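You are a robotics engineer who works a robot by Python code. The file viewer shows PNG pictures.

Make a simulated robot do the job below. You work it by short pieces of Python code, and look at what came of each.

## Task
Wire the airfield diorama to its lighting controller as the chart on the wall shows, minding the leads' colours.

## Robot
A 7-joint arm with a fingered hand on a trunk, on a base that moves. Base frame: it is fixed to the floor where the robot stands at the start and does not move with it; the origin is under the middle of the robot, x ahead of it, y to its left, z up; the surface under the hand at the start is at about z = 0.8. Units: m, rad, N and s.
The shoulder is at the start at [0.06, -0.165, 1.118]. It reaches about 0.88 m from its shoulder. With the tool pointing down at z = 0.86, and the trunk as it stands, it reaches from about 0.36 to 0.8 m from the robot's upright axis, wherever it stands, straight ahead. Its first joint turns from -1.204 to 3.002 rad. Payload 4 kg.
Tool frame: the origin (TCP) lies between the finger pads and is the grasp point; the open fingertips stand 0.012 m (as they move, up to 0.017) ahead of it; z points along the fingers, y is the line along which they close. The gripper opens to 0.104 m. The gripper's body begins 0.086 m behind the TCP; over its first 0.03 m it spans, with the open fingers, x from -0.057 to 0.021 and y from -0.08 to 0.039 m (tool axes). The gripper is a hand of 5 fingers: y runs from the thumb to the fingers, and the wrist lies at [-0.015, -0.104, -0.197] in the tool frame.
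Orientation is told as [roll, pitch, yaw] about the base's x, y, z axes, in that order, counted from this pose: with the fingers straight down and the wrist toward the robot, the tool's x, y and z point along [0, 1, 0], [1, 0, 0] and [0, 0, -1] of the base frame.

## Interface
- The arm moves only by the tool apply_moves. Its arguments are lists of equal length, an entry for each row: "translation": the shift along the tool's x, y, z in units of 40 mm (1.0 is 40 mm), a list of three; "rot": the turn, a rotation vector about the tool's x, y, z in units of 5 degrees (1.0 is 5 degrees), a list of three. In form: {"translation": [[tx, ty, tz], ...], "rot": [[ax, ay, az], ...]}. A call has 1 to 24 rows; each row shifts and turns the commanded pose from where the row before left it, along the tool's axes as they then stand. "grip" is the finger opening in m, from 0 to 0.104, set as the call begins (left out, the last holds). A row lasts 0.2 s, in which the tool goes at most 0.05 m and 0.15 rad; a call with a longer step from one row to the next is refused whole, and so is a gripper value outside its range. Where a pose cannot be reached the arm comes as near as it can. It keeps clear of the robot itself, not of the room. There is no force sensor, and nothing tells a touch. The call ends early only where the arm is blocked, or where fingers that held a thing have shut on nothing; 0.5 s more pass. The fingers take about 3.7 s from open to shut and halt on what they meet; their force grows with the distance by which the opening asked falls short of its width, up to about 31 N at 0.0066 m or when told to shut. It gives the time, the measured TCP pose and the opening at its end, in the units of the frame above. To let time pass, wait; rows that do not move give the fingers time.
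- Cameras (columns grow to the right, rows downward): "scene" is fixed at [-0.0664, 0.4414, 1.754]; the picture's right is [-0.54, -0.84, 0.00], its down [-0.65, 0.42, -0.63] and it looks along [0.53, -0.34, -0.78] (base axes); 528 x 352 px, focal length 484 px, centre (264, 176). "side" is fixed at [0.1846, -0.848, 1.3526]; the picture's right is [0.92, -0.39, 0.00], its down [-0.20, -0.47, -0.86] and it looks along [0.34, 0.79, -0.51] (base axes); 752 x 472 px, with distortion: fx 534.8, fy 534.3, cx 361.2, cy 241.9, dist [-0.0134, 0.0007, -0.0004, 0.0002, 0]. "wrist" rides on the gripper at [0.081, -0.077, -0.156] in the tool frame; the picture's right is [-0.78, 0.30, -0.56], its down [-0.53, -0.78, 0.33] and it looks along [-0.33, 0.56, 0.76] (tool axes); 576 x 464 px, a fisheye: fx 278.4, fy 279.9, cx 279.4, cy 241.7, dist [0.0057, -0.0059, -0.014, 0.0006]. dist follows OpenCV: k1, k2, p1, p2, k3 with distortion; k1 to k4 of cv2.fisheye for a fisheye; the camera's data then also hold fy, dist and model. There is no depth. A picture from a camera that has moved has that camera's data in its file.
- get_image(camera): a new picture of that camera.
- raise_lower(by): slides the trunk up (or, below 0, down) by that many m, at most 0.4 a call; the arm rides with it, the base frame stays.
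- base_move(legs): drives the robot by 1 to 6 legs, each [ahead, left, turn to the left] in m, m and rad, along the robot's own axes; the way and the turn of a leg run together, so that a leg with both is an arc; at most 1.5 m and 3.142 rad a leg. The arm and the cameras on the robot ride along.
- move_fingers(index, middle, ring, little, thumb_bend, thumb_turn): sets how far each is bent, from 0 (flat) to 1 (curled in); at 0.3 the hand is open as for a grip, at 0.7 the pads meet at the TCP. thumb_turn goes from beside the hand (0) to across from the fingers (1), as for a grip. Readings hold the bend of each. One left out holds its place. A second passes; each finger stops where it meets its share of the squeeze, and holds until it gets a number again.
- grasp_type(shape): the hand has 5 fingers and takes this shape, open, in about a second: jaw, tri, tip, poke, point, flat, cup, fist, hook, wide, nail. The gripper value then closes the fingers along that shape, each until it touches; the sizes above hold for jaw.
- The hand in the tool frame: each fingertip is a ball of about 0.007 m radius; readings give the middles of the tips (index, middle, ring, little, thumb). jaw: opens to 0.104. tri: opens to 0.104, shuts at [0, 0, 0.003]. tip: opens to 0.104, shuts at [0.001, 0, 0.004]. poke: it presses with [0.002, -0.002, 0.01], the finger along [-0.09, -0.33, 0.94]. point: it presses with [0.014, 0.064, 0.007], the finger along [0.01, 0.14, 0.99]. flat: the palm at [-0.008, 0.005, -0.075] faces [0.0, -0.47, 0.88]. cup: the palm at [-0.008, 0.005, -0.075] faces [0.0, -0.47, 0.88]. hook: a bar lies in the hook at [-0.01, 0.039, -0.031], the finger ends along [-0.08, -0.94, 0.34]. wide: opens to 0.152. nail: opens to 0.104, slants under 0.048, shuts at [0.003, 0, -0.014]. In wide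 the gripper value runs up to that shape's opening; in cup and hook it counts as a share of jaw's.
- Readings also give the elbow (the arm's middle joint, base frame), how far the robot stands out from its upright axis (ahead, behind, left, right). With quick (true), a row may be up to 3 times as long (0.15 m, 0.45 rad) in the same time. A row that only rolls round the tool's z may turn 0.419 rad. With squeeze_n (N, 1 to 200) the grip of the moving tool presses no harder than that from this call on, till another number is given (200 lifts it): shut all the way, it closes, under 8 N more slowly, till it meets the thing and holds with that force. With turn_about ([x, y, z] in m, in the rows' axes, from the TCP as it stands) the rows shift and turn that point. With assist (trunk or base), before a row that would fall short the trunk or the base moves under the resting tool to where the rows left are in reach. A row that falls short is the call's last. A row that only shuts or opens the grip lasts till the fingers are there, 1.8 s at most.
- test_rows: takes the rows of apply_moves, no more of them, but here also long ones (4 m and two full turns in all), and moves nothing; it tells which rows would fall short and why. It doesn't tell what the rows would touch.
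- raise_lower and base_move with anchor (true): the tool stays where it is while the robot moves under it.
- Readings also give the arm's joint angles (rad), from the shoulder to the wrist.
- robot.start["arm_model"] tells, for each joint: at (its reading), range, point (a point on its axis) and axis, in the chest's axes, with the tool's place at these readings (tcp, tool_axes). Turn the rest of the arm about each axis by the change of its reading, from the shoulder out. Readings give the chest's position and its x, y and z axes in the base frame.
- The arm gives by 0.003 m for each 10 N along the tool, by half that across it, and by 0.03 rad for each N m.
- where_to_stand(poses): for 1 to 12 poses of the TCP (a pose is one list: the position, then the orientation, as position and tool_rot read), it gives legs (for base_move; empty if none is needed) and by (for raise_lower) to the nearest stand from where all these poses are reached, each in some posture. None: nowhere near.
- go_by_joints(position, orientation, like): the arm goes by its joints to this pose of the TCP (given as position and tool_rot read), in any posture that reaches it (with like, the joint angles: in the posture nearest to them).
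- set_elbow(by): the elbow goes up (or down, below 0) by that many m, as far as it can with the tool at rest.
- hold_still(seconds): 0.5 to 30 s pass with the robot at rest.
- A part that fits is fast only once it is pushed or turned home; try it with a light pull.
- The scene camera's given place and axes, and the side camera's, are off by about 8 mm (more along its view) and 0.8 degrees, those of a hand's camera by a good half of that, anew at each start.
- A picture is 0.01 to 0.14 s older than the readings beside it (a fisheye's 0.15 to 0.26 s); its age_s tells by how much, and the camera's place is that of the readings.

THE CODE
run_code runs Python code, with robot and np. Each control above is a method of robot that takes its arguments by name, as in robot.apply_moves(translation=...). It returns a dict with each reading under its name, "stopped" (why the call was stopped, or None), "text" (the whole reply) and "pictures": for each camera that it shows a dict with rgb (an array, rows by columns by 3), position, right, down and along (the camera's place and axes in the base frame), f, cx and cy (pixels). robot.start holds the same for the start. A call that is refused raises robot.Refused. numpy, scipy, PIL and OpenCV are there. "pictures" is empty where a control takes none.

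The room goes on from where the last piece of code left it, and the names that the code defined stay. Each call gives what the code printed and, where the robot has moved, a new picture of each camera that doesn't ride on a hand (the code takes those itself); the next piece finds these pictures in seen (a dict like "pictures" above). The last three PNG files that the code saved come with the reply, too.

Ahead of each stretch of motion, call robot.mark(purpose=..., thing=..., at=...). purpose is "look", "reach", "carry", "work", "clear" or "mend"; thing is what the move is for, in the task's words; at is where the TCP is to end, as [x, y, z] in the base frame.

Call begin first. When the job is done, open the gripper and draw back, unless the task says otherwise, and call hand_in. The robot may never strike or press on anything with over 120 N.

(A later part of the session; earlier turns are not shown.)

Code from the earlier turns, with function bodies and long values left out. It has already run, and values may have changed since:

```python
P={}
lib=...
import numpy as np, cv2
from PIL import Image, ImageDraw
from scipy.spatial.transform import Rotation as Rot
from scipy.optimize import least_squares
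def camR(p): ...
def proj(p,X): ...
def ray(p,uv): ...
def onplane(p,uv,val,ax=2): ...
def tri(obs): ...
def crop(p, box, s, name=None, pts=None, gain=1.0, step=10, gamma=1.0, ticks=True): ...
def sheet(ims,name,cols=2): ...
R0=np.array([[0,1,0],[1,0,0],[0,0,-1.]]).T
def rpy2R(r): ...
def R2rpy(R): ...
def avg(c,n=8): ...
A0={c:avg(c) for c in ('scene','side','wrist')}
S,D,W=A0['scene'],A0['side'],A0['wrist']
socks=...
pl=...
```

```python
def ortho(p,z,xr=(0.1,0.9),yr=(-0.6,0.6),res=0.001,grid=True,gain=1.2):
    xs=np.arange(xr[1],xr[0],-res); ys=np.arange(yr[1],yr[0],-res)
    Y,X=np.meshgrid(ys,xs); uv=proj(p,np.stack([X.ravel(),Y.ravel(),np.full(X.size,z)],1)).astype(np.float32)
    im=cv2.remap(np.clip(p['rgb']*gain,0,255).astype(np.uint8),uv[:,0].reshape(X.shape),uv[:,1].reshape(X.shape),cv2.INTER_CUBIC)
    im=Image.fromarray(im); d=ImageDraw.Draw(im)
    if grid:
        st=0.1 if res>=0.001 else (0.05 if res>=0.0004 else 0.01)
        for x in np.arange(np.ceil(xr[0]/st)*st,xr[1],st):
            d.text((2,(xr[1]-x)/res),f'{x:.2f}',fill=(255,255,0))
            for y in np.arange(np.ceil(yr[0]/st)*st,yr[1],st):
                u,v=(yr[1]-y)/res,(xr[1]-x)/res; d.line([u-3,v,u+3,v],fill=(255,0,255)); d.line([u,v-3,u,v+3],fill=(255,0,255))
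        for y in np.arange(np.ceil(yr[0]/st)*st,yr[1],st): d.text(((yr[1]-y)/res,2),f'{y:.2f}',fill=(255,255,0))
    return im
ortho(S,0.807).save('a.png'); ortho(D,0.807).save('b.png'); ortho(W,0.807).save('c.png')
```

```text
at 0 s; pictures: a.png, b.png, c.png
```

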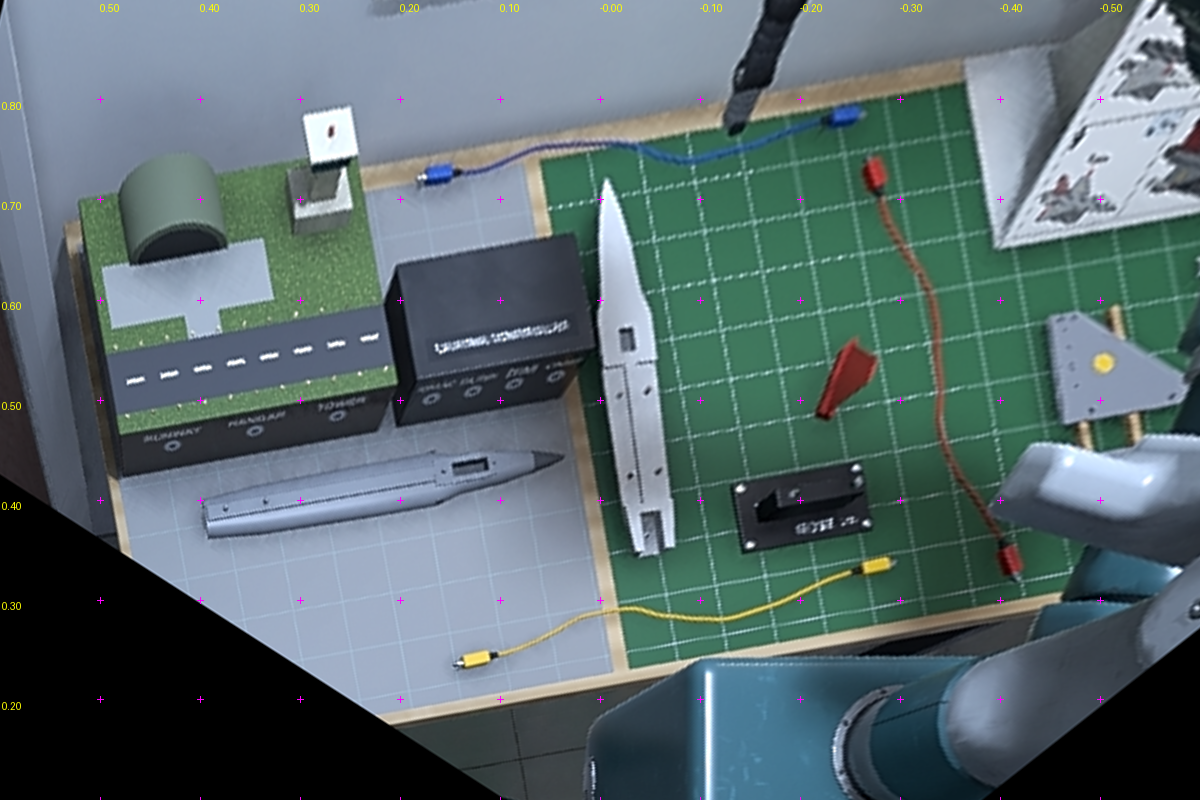

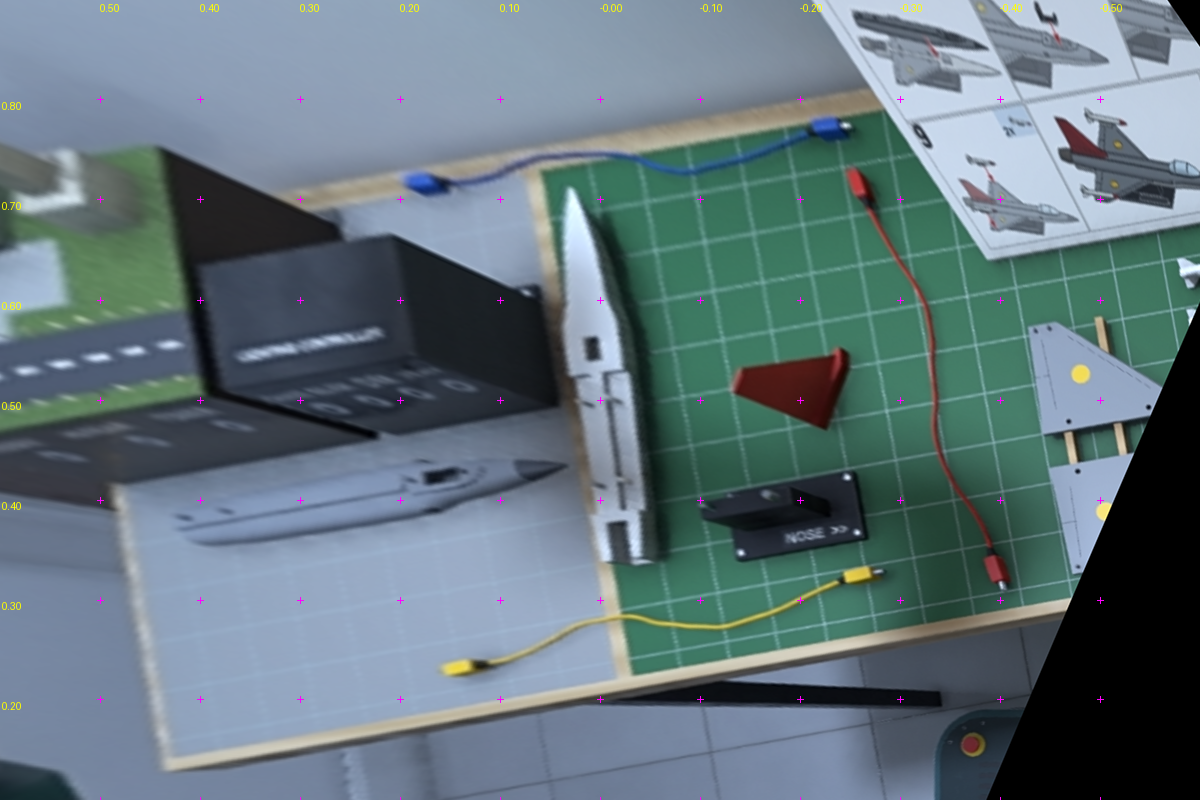

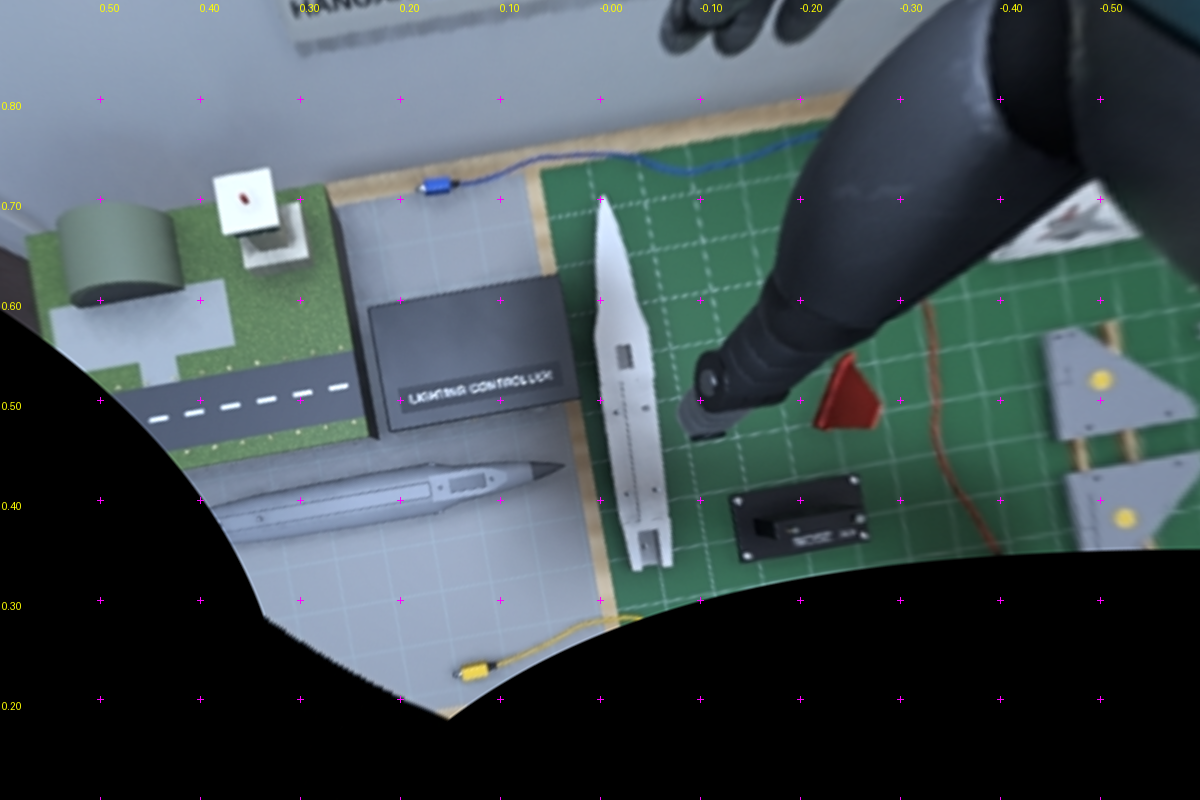

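```python
lib2=r'''
from scipy.ndimage import map_coordinates, gaussian_filter1d, gaussian_filter
def tframe(th): 
    return np.array([np.cos(th),np.sin(th),0]),np.array([-np.sin(th),np.cos(th),0])
def tortho(p,z,th,ur,vr,res,ch=None):
    n,l=tframe(th); us=np.arange(ur[1],ur[0],-res); vs=np.arange(vr[1],vr[0],-res)
    V,U=np.meshgrid(vs,us); X=U.ravel()[:,None]*n+V.ravel()[:,None]*l+np.array([0,0,z])
    uv=proj(p,X).astype(np.float32)
    return cv2.remap(p['rgb'].astype(np.float32),uv[:,0].reshape(U.shape),uv[:,1].reshape(U.shape),cv2.INTER_CUBIC),us,vs
'''
exec(lib2); open('lib2.py','w').write(lib2)
from scipy.signal import find_peaks
for nm,p in (('S',S),('D',D),('W',W)):
  for reg,ur,vr in (('green',(0.25,0.70),(-0.42,-0.12)),('gray',(0.24,0.41),(-0.02,0.38))):
    best=None
    for th in np.radians(np.arange(7,13,0.1)):
        im,us,vs=tortho(p,0.807,th,ur,vr,0.001); g=im[...,1]; g=np.clip(g-cv2.medianBlur(g.astype(np.uint8),15),-5,15)
        sc=g.mean(0).var()+g.mean(1).var()
        if best is None or sc>best[0]: best=(sc,th,g.mean(1),g.mean(0))
    sc,th,a,b=best
    print(nm,reg,np.degrees(th).round(2),us[find_peaks(a,distance=30)[0]],vs[find_peaks(b,distance=30)[0]])
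# chart corners
for a,b,c in [((364/3,210/3),(1163/3,108/3),(595/3,160/3)),((683/3,52/3),(1433/3,181/3),(1117/3,499/3)),((417/3,393/3),(1160/3,340/3),(479/3,420/3))]:
    X,e=tri([(S,a),(D,b),(W,c)]); n,l=tframe(np.radians(10)); print(X,e,X@n,X@l)
im,us,vs=tortho(W,0.807,np.radians(10),(0.65,0.8),(-0.4,0.15),0.0005)
Image.fromarray(np.clip(im*1.3,0,255).astype(np.uint8)).save('a.png')
```

```text
S green 10.1 [0.691 0.641 0.591 0.541 0.491 0.441 0.391 0.34  0.29  0.258] [-0.135 -0.169 -0.219 -0.269 -0.32  -0.37  -0.409]
S gray 10.2 [0.39  0.34  0.29  0.257] [0.351 0.301 0.251 0.201 0.151 0.101 0.051 0.001]
D green 10.1 [0.68  0.63  0.58  0.53  0.481 0.432 0.382 0.332 0.282] [-0.126 -0.169 -0.219 -0.268 -0.318 -0.368 -0.417]
D gray 10.2 [0.382 0.332 0.282 0.251] [ 0.379  0.348  0.298  0.248  0.198  0.149  0.112  0.081  0.049 -0.001]
W green 10.0 [0.681 0.631 0.581 0.531 0.482 0.432 0.382 0.332 0.283] [-0.129 -0.165 -0.215 -0.265 -0.314 -0.365 -0.413]
W gray 10.0 [0.382 0.332 0.283 0.25 ] [0.282 0.25  0.201 0.152 0.102 0.053 0.003]
[0.727  0.2633 1.1393] [0.005091551174607059, 0.00278547271975942, 0.0033370336227540516] 0.7616487089520302 0.1330543091777434
[ 0.776  -0.0099  1.1384] [0.004908629989944558, 0.0024159711106356944, 0.004293155346567899] 0.7625252385796759 -0.144557149103501
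[0.7279 0.2627 0.9665] [0.004902553183265388, 0.0021459537036971526, 0.0029835195424580767] 0.7624793517557052 0.13228761252331425
at 0 s; pictures: a.png
```

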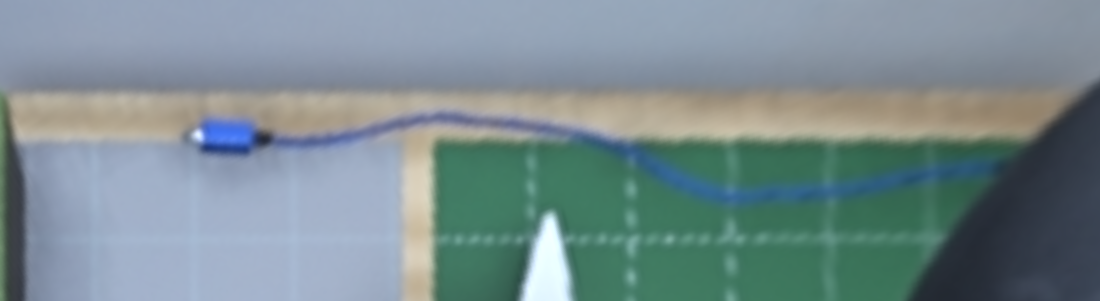

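```python
lib3=r'''
# ---- calibration state ----
CAL=dict(th=np.radians(10.1),z=0.807,u0=0.282,vg=-0.118,vy=0.001,scene=np.zeros(6),side=np.zeros(6),wrist=np.zeros(6))
def snap(c,n=6):
    rs=[robot.get_image(camera=c) for i in range(n)]
    ps=[r['pictures'][c] for r in rs]
    p=dict(ps[-1]); p['rgb']=np.mean([q['rgb'].astype(np.float32) for q in ps],0); p['cam']=c; p['d']=np.zeros(6)
    p['state']=dict(ST)
    return p
def cor(p,C=None,d=None):
    C=CAL if C is None else C
    q=dict(p); R=camR(p).T; e=C[p['cam']]
    pos=np.array(p['position'])+R@e[:3]; R=R@Rot.from_rotvec(e[3:]).as_matrix()
    d=p['d'] if d is None else d
    pos=pos+d[:3]; R=Rot.from_rotvec(d[3:]).as_matrix()@R
    q['position']=pos; q['right'],q['down'],q['along']=R.T
    return q
def T2W(u,v,z,C=None):
    C=CAL if C is None else C
    n,l=tframe(C['th']); u,v,z=np.broadcast_arrays(u,v,z)
    return u[...,None]*n+v[...,None]*l+z[...,None]*np.array([0,0,1.])
def W2T(X):
    n,l=tframe(CAL['th']); X=np.array(X); return np.stack([X@n,X@l,X[...,2]],-1)
def lineval(kind,k,C):
    return {0:C['u0']+0.05*k,1:C['vg']-0.05*k,2:C['vy']+0.05*k}[kind]
def find_lines(p,search=0.012):
    q=cor(p); g=p['rgb'][...,1]*0.6+p['rgb'][...,2]*0.4; H,Wd=g.shape; out=[]
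    segs=[]
    for k in range(0,9):
        for j in range(-1,10): segs.append((0,k,CAL['vg']-0.05*j-0.025,'g'))
        for j in range(-1,8): segs.append((0,k,CAL['vy']+0.05*j+0.025,'y'))
    for j in range(-1,9):
        for k in range(0,10): segs.append((1,k,CAL['u0']+0.05*j+0.025,'g'))
        for k in range(0,8): segs.append((2,k,CAL['u0']+0.05*j+0.025,'y'))
    off=np.arange(-search-0.005,search+0.00501,0.0002); al=np.linspace(-0.017,0.017,35)
    O,A=np.meshgrid(off,al)
    for kind,k,c,col in segs:
        val=lineval(kind,k,CAL)
        X=T2W(val+O,c+A,CAL['z']) if kind==0 else T2W(c+A,val+O,CAL['z'])
        if ((X[17,0]-q['position'])@q['along'])<0.3*np.linalg.norm(X[17,0]-q['position']): continue
        uv=proj(q,X.reshape(-1,3))
        if uv.min()<2 or uv[:,0].max()>Wd-3 or uv[:,1].max()>H-3: continue
        rgb=np.stack([map_coordinates(p['rgb'][...,i],[uv[:,1],uv[:,0]],order=1).reshape(O.shape) for i in range(3)],-1)
        I=rgb[...,1]*0.6+rgb[...,2]*0.4
        prof=I.mean(0); t=np.polyfit(off,prof,1); 
        s=gaussian_filter1d(prof,3)-gaussian_filter1d(prof,14)
        i=np.argmax(s[25:-25])+25
        if i in (25,len(off)-26): continue
        loc=rgb[:,i-22:i+23]; m=np.median(loc.reshape(-1,3),0)
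        if col=='g' and not (np.percentile(loc[...,1]-loc[...,0],3)>12): continue
        if col=='y' and not (m[2]>m[0]+5 and m[1]>60 and np.ptp(np.percentile(loc[...,0],[2,98]))<0.2*m[0]): continue
        if s[i]<(2.0 if col=='g' else 0.6): continue
        # both halves must agree
        ok=True
        for h in (I[:17],I[18:]):
            ph=h.mean(0); sh=gaussian_filter1d(ph,3)-gaussian_filter1d(ph,14)
            if abs(np.argmax(sh[25:-25])+25-i)>4: ok=False
        if not ok: continue
        o=off[i]+0.0002*0.5*(s[i-1]-s[i+1])/(s[i-1]-2*s[i]+s[i+1])
        Xp=T2W(np.array(val+o),np.array(c),np.array(CAL['z'])) if kind==0 else T2W(np.array(c),np.array(val+o),np.array(CAL['z']))
        n,l=tframe(CAL['th']); a,b=(n,l) if kind==0 else (l,n)
        u0,ua,ub=proj(q,[Xp,Xp+a*0.001,Xp+b*0.001]); tb=(ub-u0)/np.linalg.norm(ub-u0)
        scale=abs((ua-u0)[0]*tb[1]-(ua-u0)[1]*tb[0])/0.001
        dc=camR(q)@(Xp-q['position']); dc/=np.linalg.norm(dc)
        out.append((kind,k,scale,*dc,*u0))
    p['lines']=np.array(out).reshape(-1,8); return len(out)
def lineres(p,C,d):
    L=p['lines']
    if len(L)==0: return np.zeros(0)
    q=cor(p,C,d); dw=L[:,3:6]@camR(q); o=q['position']
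    X=o+dw*((C['z']-o[2])/dw[:,2])[:,None]; n,l=tframe(C['th'])
    meas=np.where(L[:,0]==0,X@n,X@l)
    mod=np.where(L[:,0]==0,C['u0']+0.05*L[:,1],np.where(L[:,0]==1,C['vg']-0.05*L[:,1],C['vy']+0.05*L[:,1]))
    return (meas-mod)*L[:,2]
PTS={}
def bundle(views,verbose=True,sp=0.0004,sr=0.0015):
    names=sorted({k for p in views for k in p.get('pts',{}) if sum(k in v.get('pts',{}) for v in views)>=2})
    wv=[p for p in views if p['cam']=='wrist']
    X0=[tri([(cor(p),p['pts'][k]) for p in views if k in p.get('pts',{})])[0] for k in names]
    x0=np.concatenate([[CAL[k] for k in('th','z','u0','vg','vy')],CAL['scene'],CAL['side'],CAL['wrist']]+[p['d'] for p in wv]+X0)
    def unpack(x):
        C=dict(zip(('th','z','u0','vg','vy'),x[:5])); C['scene']=x[5:11]; C['side']=x[11:17]; C['wrist']=x[17:23]
        ds={id(p):x[23+6*i:29+6*i] for i,p in enumerate(wv)}; b=23+6*len(wv)
        return C,ds,{k:x[b+3*i:b+3*i+3] for i,k in enumerate(names)}
    def rob(r): return np.sign(r)*np.sqrt(4*np.log1p(r*r/4))
    def f(x,show=False):
        C,ds,Xs=unpack(x); r=[]
        for i,p in enumerate(views):
            d=ds.get(id(p),np.zeros(6)); a=lineres(p,C,d); r.append(rob(a/0.25))
            ks=[k for k in p.get('pts',{}) if k in Xs]; e=np.zeros((0,2))
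            if ks:
                e=proj(cor(p,C,d),[Xs[k] for k in ks])-np.array([p['pts'][k] for k in ks]); r.append(rob(e.ravel()/0.35))
            if show: print(i,p['cam'],len(a),'line med %.2f'%(np.median(abs(a)) if len(a) else 0),'pts',len(ks),'max %.2f'%(abs(e).max() if len(e) else 0),'d',(d*1000).round(1))
        for c in('scene','side'): r.append(C[c]/np.array([.005,.005,.008,.008,.008,.008]))
        r.append(C['wrist']/np.array([.003,.003,.005,.005,.005,.005]))
        for d in ds.values(): r.append(d/np.array([sp]*3+[sr]*3))
        for fn in EXTRA: r.append(fn(C))
        return np.concatenate(r)
    s=least_squares(f,x0,x_scale=0.001,max_nfev=40)
    C,ds,Xs=unpack(s.x); CAL.update(C); PTS.update(Xs)
    for p in wv: p['d']=ds[id(p)]
    if verbose:
        f(s.x,True); sd=np.sqrt(np.diag(np.linalg.pinv(s.jac.T@s.jac)))
        print('th %.2f z %.4f u0 %.4f vg %.4f vy %.4f'%(np.degrees(C['th']),C['z'],C['u0'],C['vg'],C['vy']),'sd',(sd[:5]*1000).round(2))
        for c in('scene','side','wrist'): print(c,(C[c]*1000).round(1))
        print('sd wrist',(sd[17:23]*1000).round(2))
EXTRA=[]
'''
exec(lib3); open('lib3.py','w').write(lib3)
ST={k:v for k,v in robot.start.items() if k not in('pictures','text')}
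r=robot.get_image(camera='wrist'); print({k:v for k,v in r.items() if k!='pictures'})
for c,p in A0.items(): p['cam']=c; p['d']=np.zeros(6); p['state']=dict(ST)
S['pts']={k:v[0] for k,v in socks.items()}; D['pts']={k:v[1] for k,v in socks.items()}
VIEWS=[S,D,W]
print([find_lines(p,0.014) for p in VIEWS]); bundle(VIEWS,False)
print([find_lines(p,0.004) for p in VIEWS]); bundle(VIEWS)
for k in socks: print(k,PTS[k],W2T(PTS[k]))
ims=[crop(p,(0,0,p['rgb'].shape[1],p['rgb'].shape[0]),2,pts=p['lines'][:,6:8],ticks=False) for p in VIEWS]
ims[2].save('a.png')
```

```text
{'stopped': None, 'text': 'taken', 'taken': ''}
[139, 131, 93]
[156, 139, 105]
0 scene 156 line med 0.03 pts 7 max 0.07 d [0. 0. 0. 0. 0. 0.]
1 side 139 line med 0.03 pts 7 max 0.07 d [0. 0. 0. 0. 0. 0.]
2 wrist 105 line med 0.05 pts 0 max 0.00 d [ 0.   0.  -0.   0.   0.3 -0. ]
th 10.05 z 0.8023 u0 0.2831 vg -0.1161 vy 0.0034 sd [3.02 2.99 2.66 2.67 2.66]
scene [ 6.7  0.8 -0.1 -5.9 -2.8  2.8]
side [-2.1 -0.3 -2.4 -2.5  2.6  0.9]
wrist [-0.8 -2.7  2.1 -2.5 -1.7 -0.5]
sd wrist [2.48 2.36 3.39 2.3  1.97 2.62]
RUNWAY [0.4248 0.4291 0.847 ] [0.4931 0.3484 0.847 ]
HANGAR [0.4388 0.35   0.847 ] [0.4932 0.2681 0.847 ]
TOWER [0.4527 0.2716 0.8469] [0.4932 0.1884 0.8469]
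CHASE [0.4685 0.1821 0.8473] [0.4931 0.0975 0.8473]
BLINK [0.4755 0.1427 0.8472] [0.4931 0.0575 0.8472]
DIM [0.4826 0.1034 0.847 ] [0.4932 0.0176 0.847 ]
STEADY [0.4893 0.0638 0.8473] [ 0.493  -0.0226  0.8473]
at 0 s; pictures: a.png
```

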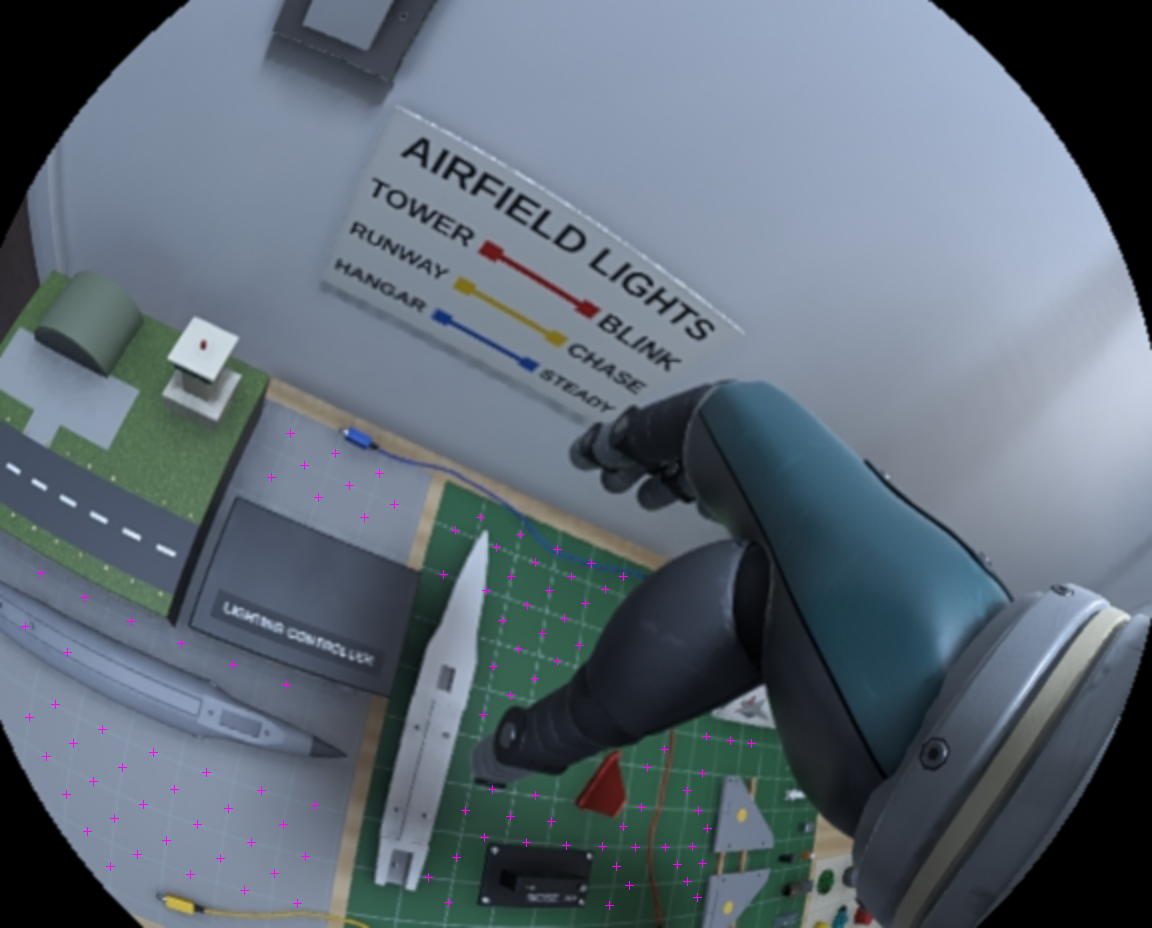

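```python
lib4=r'''
def rays(p,uv):
    f=p['f']; fy=p.get('fy',f); m=p.get('model'); x=(uv[:,0]-p['cx'])/f; y=(uv[:,1]-p['cy'])/fy
    if m=='fisheye':
        td=np.hypot(x,y)+1e-12; th=td.copy(); k=p['dist']
        for i in range(12): th=th-(th*(1+k[0]*th**2+k[1]*th**4+k[2]*th**6+k[3]*th**8)-td)/(1+3*k[0]*th**2+5*k[1]*th**4+7*k[2]*th**6+9*k[3]*th**8)
        d=np.stack([np.sin(th)*x/td,np.sin(th)*y/td,np.cos(th)],1)
    else:
        if m=='radial':
            x0,y0=x,y; k1,k2,p1,p2,k3=p['dist']
            for i in range(10):
                r2=x*x+y*y; g=1+k1*r2+k2*r2**2+k3*r2**3
                x,y=(x0-2*p1*x*y-p2*(r2+2*x*x))/g,(y0-p1*(r2+2*y*y)-2*p2*x*y)/g
        d=np.stack([x,y,np.ones_like(x)],1); d/=np.linalg.norm(d,axis=1)[:,None]
    return d@camR(p)
DIM=dict(L=0.026,w=0.013,h=0.012,bl=0.009,br=0.00275,sl=0.008,sr=0.0035)
def plug_ids(o,d,c,R,G):
    o=R.T@(o-c); d=d@R; hs=np.array([G['L'],G['w'],G['h']])/2
    t1=(-hs-o)/d; t2=(hs-o)/d; tn=np.minimum(t1,t2); tf=np.maximum(t1,t2)
    t=tn.max(1); hit=t<tf.min(1); ids=np.where(hit,tn.argmax(1)+1,0); t=np.where(hit,t,np.inf)
    for k,(x0,x1,r) in enumerate([(hs[0],hs[0]+G['bl'],G['br']),(-hs[0]-G['sl'],-hs[0],G['sr']),(-hs[0]-0.03,-hs[0]-G['sl'],0.002)]):
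        a=d[:,1]**2+d[:,2]**2; b=o[1]*d[:,1]+o[2]*d[:,2]; cc=o[1]**2+o[2]**2-r*r; ds=b*b-a*cc; s=np.sqrt(np.maximum(ds,0))
        ta,tb=(-b-s)/a,(-b+s)/a; u1,u2=(x0-o[0])/d[:,0],(x1-o[0])/d[:,0]
        n_=np.maximum(ta,np.minimum(u1,u2)); f_=np.minimum(tb,np.maximum(u1,u2)); h=(ds>0)&(n_<f_)&(n_<t)
        idk=np.full(len(d),4+k)
        if k==0:
            side=(o[1]*d[:,2]-o[2]*d[:,1])/np.sqrt(a)/r
            idk=np.where(ta<np.minimum(u1,u2),7,np.where(side>0.4,8,np.where(side<-0.4,9,4)))
        ids=np.where(h,idk,ids); t=np.where(h,n_,t)
    return ids
def plug_pts(c,R,G=None):
    G=G or DIM; hs=np.array([G['L'],G['w'],G['h']])/2
    P_=[np.array([a,b,e])*hs for a in(-1,1) for b in(-1,1) for e in(-1,1)]+[np.array([hs[0]+G['bl'],0,0]),np.array([-hs[0]-G['sl'],0,0])]
    return np.array(P_)@R.T+c
class Patch:
    def __init__(s,p,c,R,margin=3,ss=5,mask=None):
        s.p=p; q=cor(p); uv=proj(q,plug_pts(c,R)); H,Wd=p['rgb'].shape[:2]
        x0,y0=np.maximum(np.floor(uv.min(0)-margin-3).astype(int),0); x1,y1=np.minimum(np.ceil(uv.max(0)+margin+4).astype(int),[Wd,H])
        s.box=(x0,y0,x1,y1); s.I=p['rgb'][y0:y1,x0:x1].astype(float); s.ss=ss
        X,Y=np.meshgrid((np.arange((x1-x0)*ss)+.5)/ss-.5+x0,(np.arange((y1-y0)*ss)+.5)/ss-.5+y0)
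        s.d=rays(q,np.stack([X.ravel(),Y.ravel()],1)); s.o=q['position']; s.sh=X.shape
        m=np.zeros(s.I.shape[:2],np.uint8); cv2.fillConvexPoly(m,cv2.convexHull(np.round(uv-[x0,y0]).astype(np.int32)),1)
        s.m=cv2.dilate(m,cv2.getStructuringElement(cv2.MORPH_ELLIPSE,(2*margin+1,2*margin+1)))>0
        if mask is not None: s.m&=~mask[y0:y1,x0:x1]
        s.sig={'scene':0.3,'side':0.6,'wrist':0.75}[p['cam']]
    def model(s,c,R,G):
        ids=plug_ids(s.o,s.d,c,R,G).reshape(s.sh); h,w=s.I.shape[:2]; B=[]
        for k in range(10):
            m=(ids==k).astype(np.float32); m=cv2.GaussianBlur(m,(0,0),s.sig*s.ss); B.append(m.reshape(h,s.ss,w,s.ss).mean((1,3)))
        X,Y=np.meshgrid(np.linspace(-1,1,w),np.linspace(-1,1,h)); B+=[B[0]*X,B[0]*Y,B[0]*X*X,B[0]*Y*Y,B[0]*X*Y]
        B=np.stack(B,-1); A=B[s.m]; y=s.I[s.m]
        pri=np.zeros((15,3)); pri[:10]=y.mean(0)
        co=np.linalg.solve(A.T@A+0.01*np.eye(15),A.T@y+0.01*pri)
        return B@co
    def res(s,c,R,G): return (s.model(c,R,G)-s.I)[s.m].ravel()
def gn(f,x,h,it=12):
    x=np.array(x,float); h=np.array(h,float); r=f(x); lam=1e-2
    for i in range(it):
        J=np.stack([(f(x+np.eye(len(x))[k]*h[k])-f(x-np.eye(len(x))[k]*h[k]))/2 for k in range(len(x))],1); Hs=J.T@J; ok=False
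        for j in range(5):
            dx=-np.linalg.solve(Hs+lam*np.diag(np.diag(Hs))+1e-6*np.eye(len(x)),J.T@r); r2=f(x+dx*h)
            if r2@r2<r@r: x=x+dx*h; r=r2; lam/=4; ok=True; break
            lam*=6
        if not ok or abs(dx).max()<0.03: break
    return x,np.sqrt(np.mean(r*r)),np.sqrt(np.diag(np.linalg.pinv(Hs)))*h*np.sqrt(np.mean(r*r))*3
def Rz(a): return Rot.from_euler('z',a).as_matrix()
def fit_flat(views,c,az,freez=False):
    c=np.array(c,float)
    for rep in range(2):
        ps=[Patch(p,c,Rz(az),margin=4 if p['cam']=='wrist' else 3) for p in views]
        f=lambda x:np.concatenate([q.res(np.array([x[0],x[1],x[3] if freez else c[2]]),Rz(x[2]),DIM) for q in ps])
        x,e,sd=gn(f,[c[0],c[1],az]+([c[2]] if freez else []),[.0003,.0003,.02]+([.0003] if freez else []))
        c=np.array([x[0],x[1],x[3] if freez else c[2]]); az=x[2]
    return c,az,e
def draw_plug(p,c,R,s=10,half=24,gain=1.3,pts=None,gamma=1.0,ctr=None):
    q=cor(p); G=DIM; m=proj(q,c if ctr is None else ctr)[0]; x0,y0=int(m[0])-half,int(m[1])-half
    im=crop(p,(x0,y0,x0+2*half,y0+2*half),s,gain=gain,gamma=gamma,pts=None if pts is None else proj(q,pts)); d=ImageDraw.Draw(im)
    T=lambda X:[tuple(v) for v in (proj(q,X)-[x0-.5,y0-.5])*s]
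    P_=T(plug_pts(c,R))
    for i in range(8):
        for b in(1,2,4):
            if not i&b: d.line([P_[i],P_[i|b]],fill=(0,255,255))
    a=np.linspace(0,2*np.pi,25)
    for x in (G['L']/2,G['L']/2+G['bl']):
        d.line(T(np.stack([a*0+x,G['br']*np.cos(a),G['br']*np.sin(a)],1)@R.T+c),fill=(0,255,0))
    return im
'''
exec(lib4); open('lib4.py','w').write(lib4)
az0=dict(y1=103,y2=-82,r1=198,r2=18,b1=98,b2=-83)
vs_={k:[S,D]+([W] if k in('y1','b1') else []) for k in pl}
PL={}
for k,(a,b) in pl.items():
    X=tri([(cor(S),a),(cor(D),b)])[0]; X[2]=CAL['z']+0.006
    PL[k]=fit_flat(vs_[k],X,np.radians(az0[k]),True); print(k,PL[k][0],np.degrees(PL[k][1]),PL[k][2])
for rep in range(3):
    ps={k:[Patch(p,PL[k][0],Rz(PL[k][1])) for p in vs_[k]] for k in pl}
    keys=list(DIM)
    f=lambda x:np.concatenate([q.res(PL[k][0],Rz(PL[k][1]),dict(zip(keys,x))) for k in pl for q in ps[k]])
    x,e,sd=gn(f,list(DIM.values()),[.0003]*7); DIM.update(zip(keys,x)); print((x*1000).round(2),e)
    for k in pl: PL[k]=fit_flat(vs_[k],PL[k][0],PL[k][1],True)
for k in pl: print(k,PL[k][0],W2T(PL[k][0]),np.degrees(PL[k][1]),PL[k][2])
sheet([draw_plug(D,PL[k][0],Rz(PL[k][1])) for k in pl],'a.png',3)
for nm,a,b in [('ctl TL',(221,220.3),(288.8,171.8)),('ctl TR',(276.7,179),(328,200.5)),('dio TR',(214.8,225.8),(285,170)),('dio TL',(109.5,304),(239.7,135.8)),('fus peg',(187,294),(241.7,180.2)),('fus nose',(291.5,215),(302,241.5)),('tower',(144,167.7),(340,114)),('fin',(356,138),(383/1,277.5))]:
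    X,e=tri([(cor(S),a),(cor(D),b)]); print(nm,X,W2T(X),X[2]-CAL['z'],e[0])
```

```text
y1 [0.2324 0.1274 0.8074] 101.74436173571361 11.05652753921085
y2 [ 0.3232 -0.2659  0.8071] -77.20745964600567 10.548150339358275
r1 [ 0.3288 -0.4004  0.8077] 199.94288698333128 8.021916423222345
r2 [ 0.7096 -0.2665  0.8075] 20.503429388998132 10.270429203688574
b1 [0.7137 0.164  0.808 ] 95.79678885547176 10.56746408325251
b2 [ 0.7682 -0.2354  0.8073] -83.3232690011441 10.24784285354488
[25.37 11.5  10.86  8.45  2.73  9.45  3.22] 9.155401638192487
[25.37 11.5  10.86  8.45  2.73  9.45  3.22] 9.027584026750235
[25.37 11.5  10.86  8.45  2.73  9.45  3.22] 9.027074261065108
y1 [0.2324 0.1274 0.8074] [0.2511 0.0849 0.8074] 101.74436173571361 9.277537407926008
y2 [ 0.3231 -0.266   0.8075] [ 0.2717 -0.3183  0.8075] -77.03603614310195 9.947775173910276
r1 [ 0.3286 -0.4004  0.8078] [ 0.2537 -0.4516  0.8078] 200.1771701404714 6.882357305992411
r2 [ 0.7098 -0.2664  0.8076] [ 0.6524 -0.3862  0.8076] 20.165650760694824 9.15962683059115
b1 [0.7136 0.1641 0.8079] [0.7313 0.037  0.8079] 96.21704934468822 9.079590251505932
b2 [ 0.7681 -0.2358  0.8075] [ 0.7152 -0.3662  0.8075] -83.00194382429541 9.26762739469414
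ctl TL [0.4655 0.2047 0.882 ] [0.4941 0.1203 0.882 ] 0.07973629387150172 0.00046772302340193883
ctl TR [0.4957 0.0408 0.8813] [ 0.4952 -0.0464  0.8813] 0.07898815133578152 8.800887432146281e-06
dio TR [0.4619 0.2222 0.8799] [0.4936 0.1382 0.8799] 0.07760887460447319 0.0004136010306167903
dio TL [0.4167 0.4777 0.8804] [0.4937 0.3976 0.8804] 0.07807912870650169 2.561098211247608e-05
fus peg [0.3838 0.3375 0.8207] [0.4368 0.2653 0.8207] 0.018419239695318668 0.00018810676959022513
fus nose [0.4365 0.0366 0.8038] [ 0.4361 -0.0402  0.8038] 0.001492348925551279 0.0002052479851615986
tower [0.6227 0.2974 0.9633] [0.665  0.1842 0.9633] 0.16098043429361153 0.0009605402252786028
fin [ 0.5031 -0.208   0.8595] [ 0.459  -0.2927  0.8595] 0.05720650995964449 0.006355602959198401
at 0 s; pictures: a.png
```

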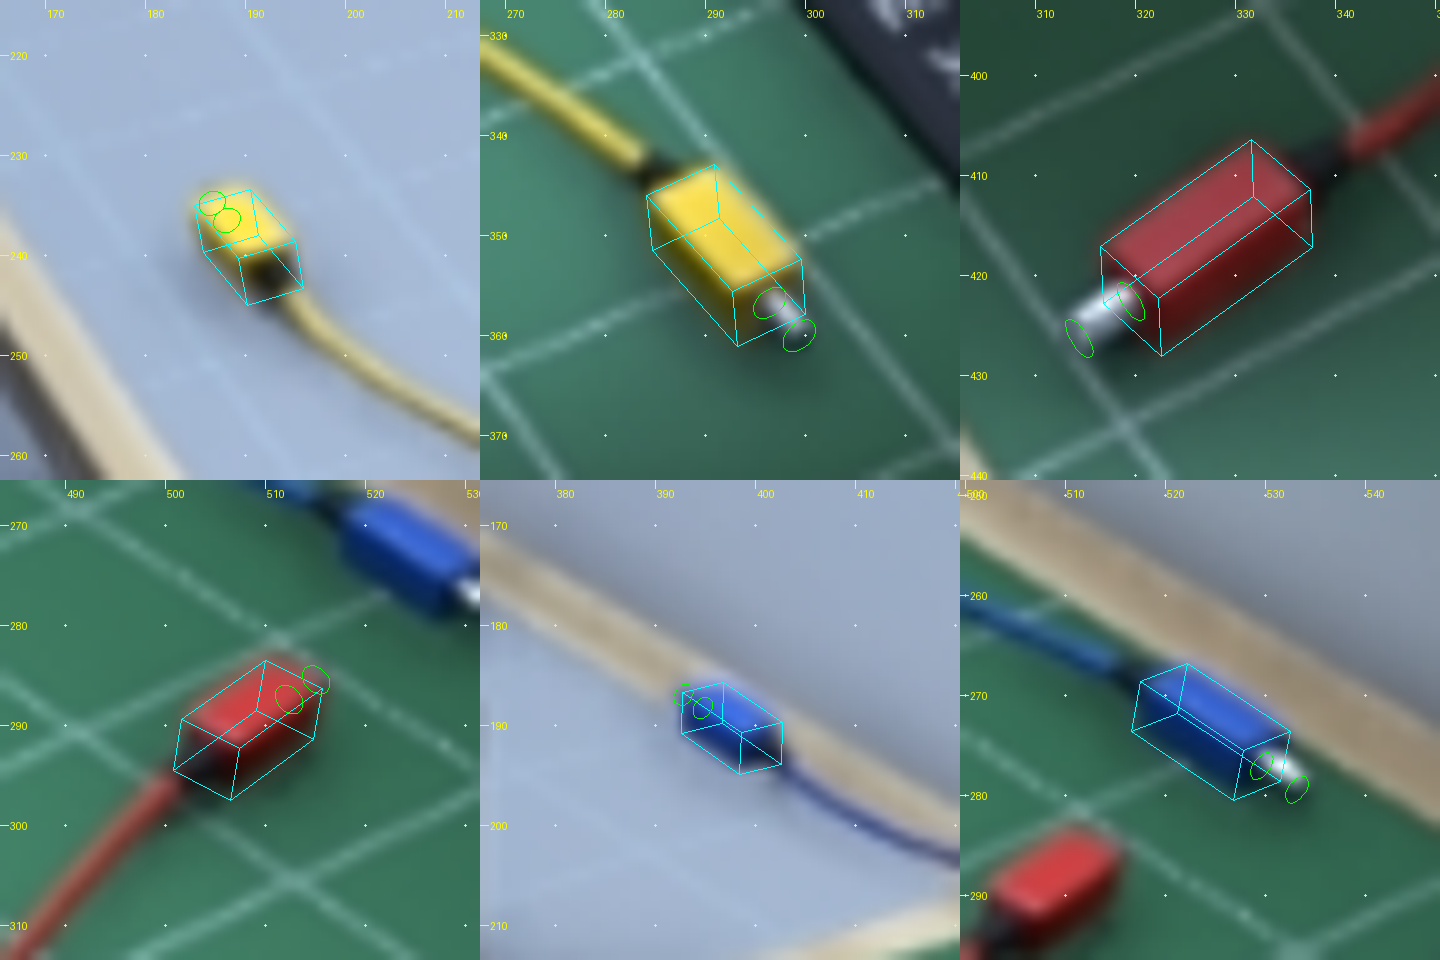

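```python
lib5=r'''
from scipy.spatial.transform import Slerp
def RB(az,t,lean=0.0):
    # tool orientation that holds a level plug whose barrel points to azimuth az; t: tilt of the fingers toward the barrel
    n=np.array([np.cos(az),np.sin(az),0]); Z=np.array([0,0,1.])
    z=np.sin(t)*n-np.cos(t)*Z; x=-np.cos(t)*n-np.sin(t)*Z
    return Rot.from_rotvec(n*lean).as_matrix()@np.stack([x,np.cross(z,x),z],1)
def upd(r):
    ST.update({k:v for k,v in r.items() if k not in('pictures','text')}); return r
def pose(s=None):
    s=s or ST; return np.array(s['position'],float),rpy2R(s['tool_rot'])
def torows(p0,R0_,poses):
    tr=[];ro=[]
    for p,R in poses:
        tr.append((R0_.T@(np.array(p)-p0)/0.04).tolist()); ro.append((np.degrees(Rot.from_matrix(R0_.T@R).as_rotvec())/5).tolist()); p0,R0_=np.array(p),R
    return tr,ro
def test(poses,start=None):
    tr,ro=torows(*(start or pose()),poses); return robot.test_rows(translation=tr,rot=ro)['text']
def wts(poses): return robot.where_to_stand(poses=[list(map(float,p))+list(map(float,R2rpy(R))) for p,R in poses])['text']
AM=robot.start['arm_model']; AAT=np.array(AM['at']); APT=np.array(AM['point']); AAX=np.array(AM['axis']); ARG=np.array(AM['range'])
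AAX/=np.linalg.norm(AAX,axis=1)[:,None]
def fk(q,s=None,dz=0,chest=None):
    s=s or ST; R=np.array(s['chest axes']).T; t=np.array(s['chest position'])+[0,0,dz]
    if chest is not None: t,R=chest
    J=[];Ax=[]
    for i in range(7):
        J.append(R@APT[i]+t); Ax.append(R@AAX[i]); Ri=cv2.Rodrigues(AAX[i]*(q[i]-AAT[i]))[0]; t=t+R@(APT[i]-Ri@APT[i]); R=R@Ri
    return R@np.array(AM['tcp'])+t,R@np.array(AM['tool_axes']).T,np.array(J),np.array(Ax)
def ik(p,R,q,dz=0,chest=None,it=60):
    q=np.array(q,float)
    for i in range(it):
        a,Ra,J,Ax=fk(q,dz=dz,chest=chest); e=np.concatenate([p-a,0.3*Rot.from_matrix(R@Ra.T).as_rotvec()])
        if np.linalg.norm(e)<1e-4: break
        Jm=np.concatenate([np.cross(Ax,a-J),0.3*Ax],1).T
        dq=Jm.T@np.linalg.solve(Jm@Jm.T+1e-4*np.eye(6),e)
        bad=((q<=ARG[:,0])&(dq<0))|((q>=ARG[:,1])&(dq>0))
        if bad.any(): Jm[:,bad]=0; dq=Jm.T@np.linalg.solve(Jm@Jm.T+1e-4*np.eye(6),e)
        q=np.clip(q+dq*min(1,0.4/max(abs(dq).max(),1e-9)),ARG[:,0],ARG[:,1])
    return q,np.linalg.norm(e),J
rad=np.radians; deg=np.degrees
'''
exec(lib5); open('lib5.py','w').write(lib5)
print(fk(ST['joint angles'])[:3])
th=CAL['th']; n,l=tframe(th)
for t in (rad(20),rad(35)):
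    print('tilt',deg(t))
    K={k:(PL[k][0]+[0,0,0.005],RB(PL[k][1],t)) for k in('y2','r1','r2','b2')}
    for k in('RUNWAY','CHASE','STEADY'): K[k]=(PTS[k]-n*0.015,RB(th,t))
    K['land a']=(np.array([0.26,0.15,0.812]),RB(rad(-115),t)); K['land b']=(np.array([0.33,0.08,0.812]),RB(rad(-70),t)); K['land c']=(np.array([0.31,-0.15,0.812]),RB(rad(-100),t))
    for k,v in K.items(): print(k,'|',test([v]),'|',wts([v]))
```

```text
(array([0.5139, 0.0793, 1.163 ]), array([[-0.0002,  1.    ,  0.0017],
       [ 1.    ,  0.0002, -0.0007],
       [-0.0007,  0.0017, -1.    ]]), array([[ 0.0614, -0.0953,  1.1188],
       [ 0.0614, -0.1653,  1.1188],
       [ 0.1555, -0.1895,  1.1503],
       [ 0.3767, -0.2276,  1.2317],
       [ 0.3996, -0.1366,  1.2773],
       [ 0.4092,  0.0644,  1.3601],
       [ 0.4424,  0.0644,  1.3162]]))
tilt 20.0
y2 | would fall short: row 1 (row 1: joint 4 at its end (1 is at the shoulder); short by 0.219 m and 0.175 rad; the last pose is in reach with the trunk moved by 0.1 m; with assist the robot looks for a place from which the rows are in reach)
fingertips at the last pose, as now bent (base frame): [[0.378, -0.249, 0.808], [0.383, -0.264, 0.813], [0.386, -0.279, 0.823], [0.386, -0.286, 0.846], [0.265, -0.28, 0.811]] | legs: []
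by: 0.1
r1 | every row is in reach
fingertips at the last pose, as now bent (base frame): [[0.353, -0.454, 0.809], [0.338, -0.46, 0.814], [0.324, -0.465, 0.824], [0.316, -0.466, 0.847], [0.307, -0.346, 0.812]] | legs: []
by: 0.0
r2 | would fall short: row 1 (row 1: joint 7 at its end (1 is at the shoulder); short by 0.294 m and 1.1 rad; no clear posture reaches the last pose from here; it does with the base 0.1 m ahead and 0.0 to the left; it does with the tool turned by [-0.454, -0.175, -0.175] rad about the base axes; with assist the robot looks for a place from which the rows are in reach)
fingertips at the last pose, as now bent (base frame): [[0.685, -0.214, 0.809], [0.7, -0.207, 0.814], [0.714, -0.202, 0.823], [0.722, -0.201, 0.846], [0.73, -0.322, 0.812]] | legs: [[0.15, -0.075, 0.0]]
by: 0.0
b2 | every row is in reach
fingertips at the last pose, as now bent (base frame): [[0.825, -0.224, 0.809], [0.828, -0.24, 0.814], [0.829, -0.255, 0.824], [0.828, -0.262, 0.847], [0.709, -0.244, 0.812]] | legs: [[0.075, 0.0, 0.0]]
by: -0.1
RUNWAY | would fall short: row 1 (row 1: joint 2, 7 at its end (1 is at the shoulder); short by 0.028 m and 0.105 rad; no clear posture reaches the last pose from here; it does with the base 0.071 m ahead and 0.071 to the left; it does with the tool turned by [0.14, 0.209, 0.07] rad about the base axes; with assist the robot looks for a place from which the rows are in reach)
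fingertips at the last pose, as now bent (base frame): [[0.394, 0.482, 0.841], [0.41, 0.486, 0.846], [0.425, 0.489, 0.855], [0.432, 0.488, 0.878], [0.42, 0.368, 0.844]] | legs: [[0.0, 0.075, 0.0]]
by: 0.0
CHASE | every row is in reach
fingertips at the last pose, as now bent (base frame): [[0.438, 0.235, 0.842], [0.454, 0.239, 0.847], [0.469, 0.242, 0.856], [0.476, 0.241, 0.879], [0.464, 0.121, 0.845]] | legs: []
by: 0.0
STEADY | every row is in reach
fingertips at the last pose, as now bent (base frame): [[0.459, 0.117, 0.842], [0.475, 0.121, 0.847], [0.489, 0.124, 0.857], [0.497, 0.123, 0.88], [0.485, 0.003, 0.846]] | legs: []
by: 0.0
land a | every row is in reach
fingertips at the last pose, as now bent (base frame): [[0.314, 0.129, 0.807], [0.308, 0.114, 0.811], [0.302, 0.101, 0.821], [0.297, 0.095, 0.844], [0.205, 0.174, 0.809]] | legs: []
by: 0.0
land b | every row is in reach
fingertips at the last pose, as now bent (base frame): [[0.382, 0.104, 0.807], [0.389, 0.089, 0.812], [0.394, 0.075, 0.821], [0.394, 0.067, 0.844], [0.274, 0.059, 0.81]] | legs: []
by: 0.0
land c | would fall short: row 1 (row 1: joint 4 at its end (1 is at the shoulder); short by 0.126 m and 0.105 rad; the last pose is in reach with the trunk moved by 0.05 m; with assist the robot looks for a place from which the rows are in reach)
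fingertips at the last pose, as now bent (base frame): [[0.367, -0.156, 0.807], [0.366, -0.172, 0.812], [0.363, -0.187, 0.822], [0.36, -0.194, 0.845], [0.251, -0.141, 0.81]] | legs: []
by: 0.1
tilt 35.0
y2 | would fall short: row 1 (row 1: joint 4 at its end (1 is at the shoulder); short by 0.216 m and 0.279 rad; the last pose is in reach with the trunk moved by 0.1 m; with assist the robot looks for a place from which the rows are in reach)
fingertips at the last pose, as now bent (base frame): [[0.378, -0.25, 0.807], [0.383, -0.264, 0.816], [0.385, -0.275, 0.829], [0.384, -0.277, 0.853], [0.265, -0.281, 0.811]] | legs: []
by: 0.1
r1 | every row is in reach
fingertips at the last pose, as now bent (base frame): [[0.351, -0.454, 0.808], [0.338, -0.46, 0.817], [0.327, -0.464, 0.83], [0.325, -0.463, 0.854], [0.307, -0.346, 0.812]] | legs: []
by: 0.0
r2 | would fall short: row 1 (row 1: joint 7 at its end (1 is at the shoulder); short by 0.277 m and 1.047 rad; another posture of the arm reaches the last pose; with assist the robot looks for a place from which the rows are in reach)
fingertips at the last pose, as now bent (base frame): [[0.686, -0.213, 0.808], [0.7, -0.207, 0.817], [0.711, -0.203, 0.83], [0.712, -0.204, 0.854], [0.731, -0.321, 0.812]] | legs: [[0.15, 0.0, 0.0]]
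by: 0.0
b2 | every row is in reach
fingertips at the last pose, as now bent (base frame): [[0.825, -0.226, 0.808], [0.828, -0.24, 0.817], [0.829, -0.251, 0.83], [0.827, -0.253, 0.854], [0.709, -0.244, 0.812]] | legs: [[0.075, 0.0, 0.0]]
by: -0.1
RUNWAY | every row is in reach
fingertips at the last pose, as now bent (base frame): [[0.396, 0.483, 0.84], [0.41, 0.486, 0.849], [0.421, 0.488, 0.862], [0.423, 0.487, 0.886], [0.421, 0.368, 0.844]] | legs: [[0.0, 0.075, 0.0]]
by: 0.0
CHASE | every row is in reach
fingertips at the last pose, as now bent (base frame): [[0.44, 0.236, 0.841], [0.454, 0.239, 0.85], [0.465, 0.241, 0.863], [0.467, 0.24, 0.887], [0.464, 0.121, 0.845]] | legs: []
by: 0.0
STEADY | every row is in reach
fingertips at the last pose, as now bent (base frame): [[0.461, 0.118, 0.841], [0.475, 0.121, 0.85], [0.486, 0.123, 0.863], [0.488, 0.121, 0.887], [0.485, 0.003, 0.846]] | legs: []
by: 0.0
land a | would fall short: row 1 (row 1: joint 2, 6 at its end (1 is at the shoulder); short by 0.057 m and 0.105 rad; no clear posture reaches the last pose from here; it does with the base 0.0 m ahead and 0.1 to the left; it does with the tool turned by [0.087, 0.192, -0.157] rad about the base axes; with assist the robot looks for a place from which the rows are in reach)
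fingertips at the last pose, as now bent (base frame): [[0.313, 0.128, 0.806], [0.308, 0.114, 0.815], [0.303, 0.104, 0.828], [0.301, 0.104, 0.852], [0.205, 0.173, 0.809]] | legs: [[0.0, 0.075, 0.0]]
by: 0.0
land b | every row is in reach
fingertips at the last pose, as now bent (base frame): [[0.383, 0.103, 0.806], [0.389, 0.089, 0.815], [0.393, 0.078, 0.828], [0.391, 0.076, 0.852], [0.274, 0.058, 0.81]] | legs: []
by: 0.0
land c | every row is in reach
fingertips at the last pose, as now bent (base frame): [[0.367, -0.157, 0.806], [0.366, -0.172, 0.815], [0.364, -0.183, 0.828], [0.361, -0.184, 0.853], [0.251, -0.141, 0.81]] | legs: []
by: 0.0
at 0 s; pictures: scene, side
```

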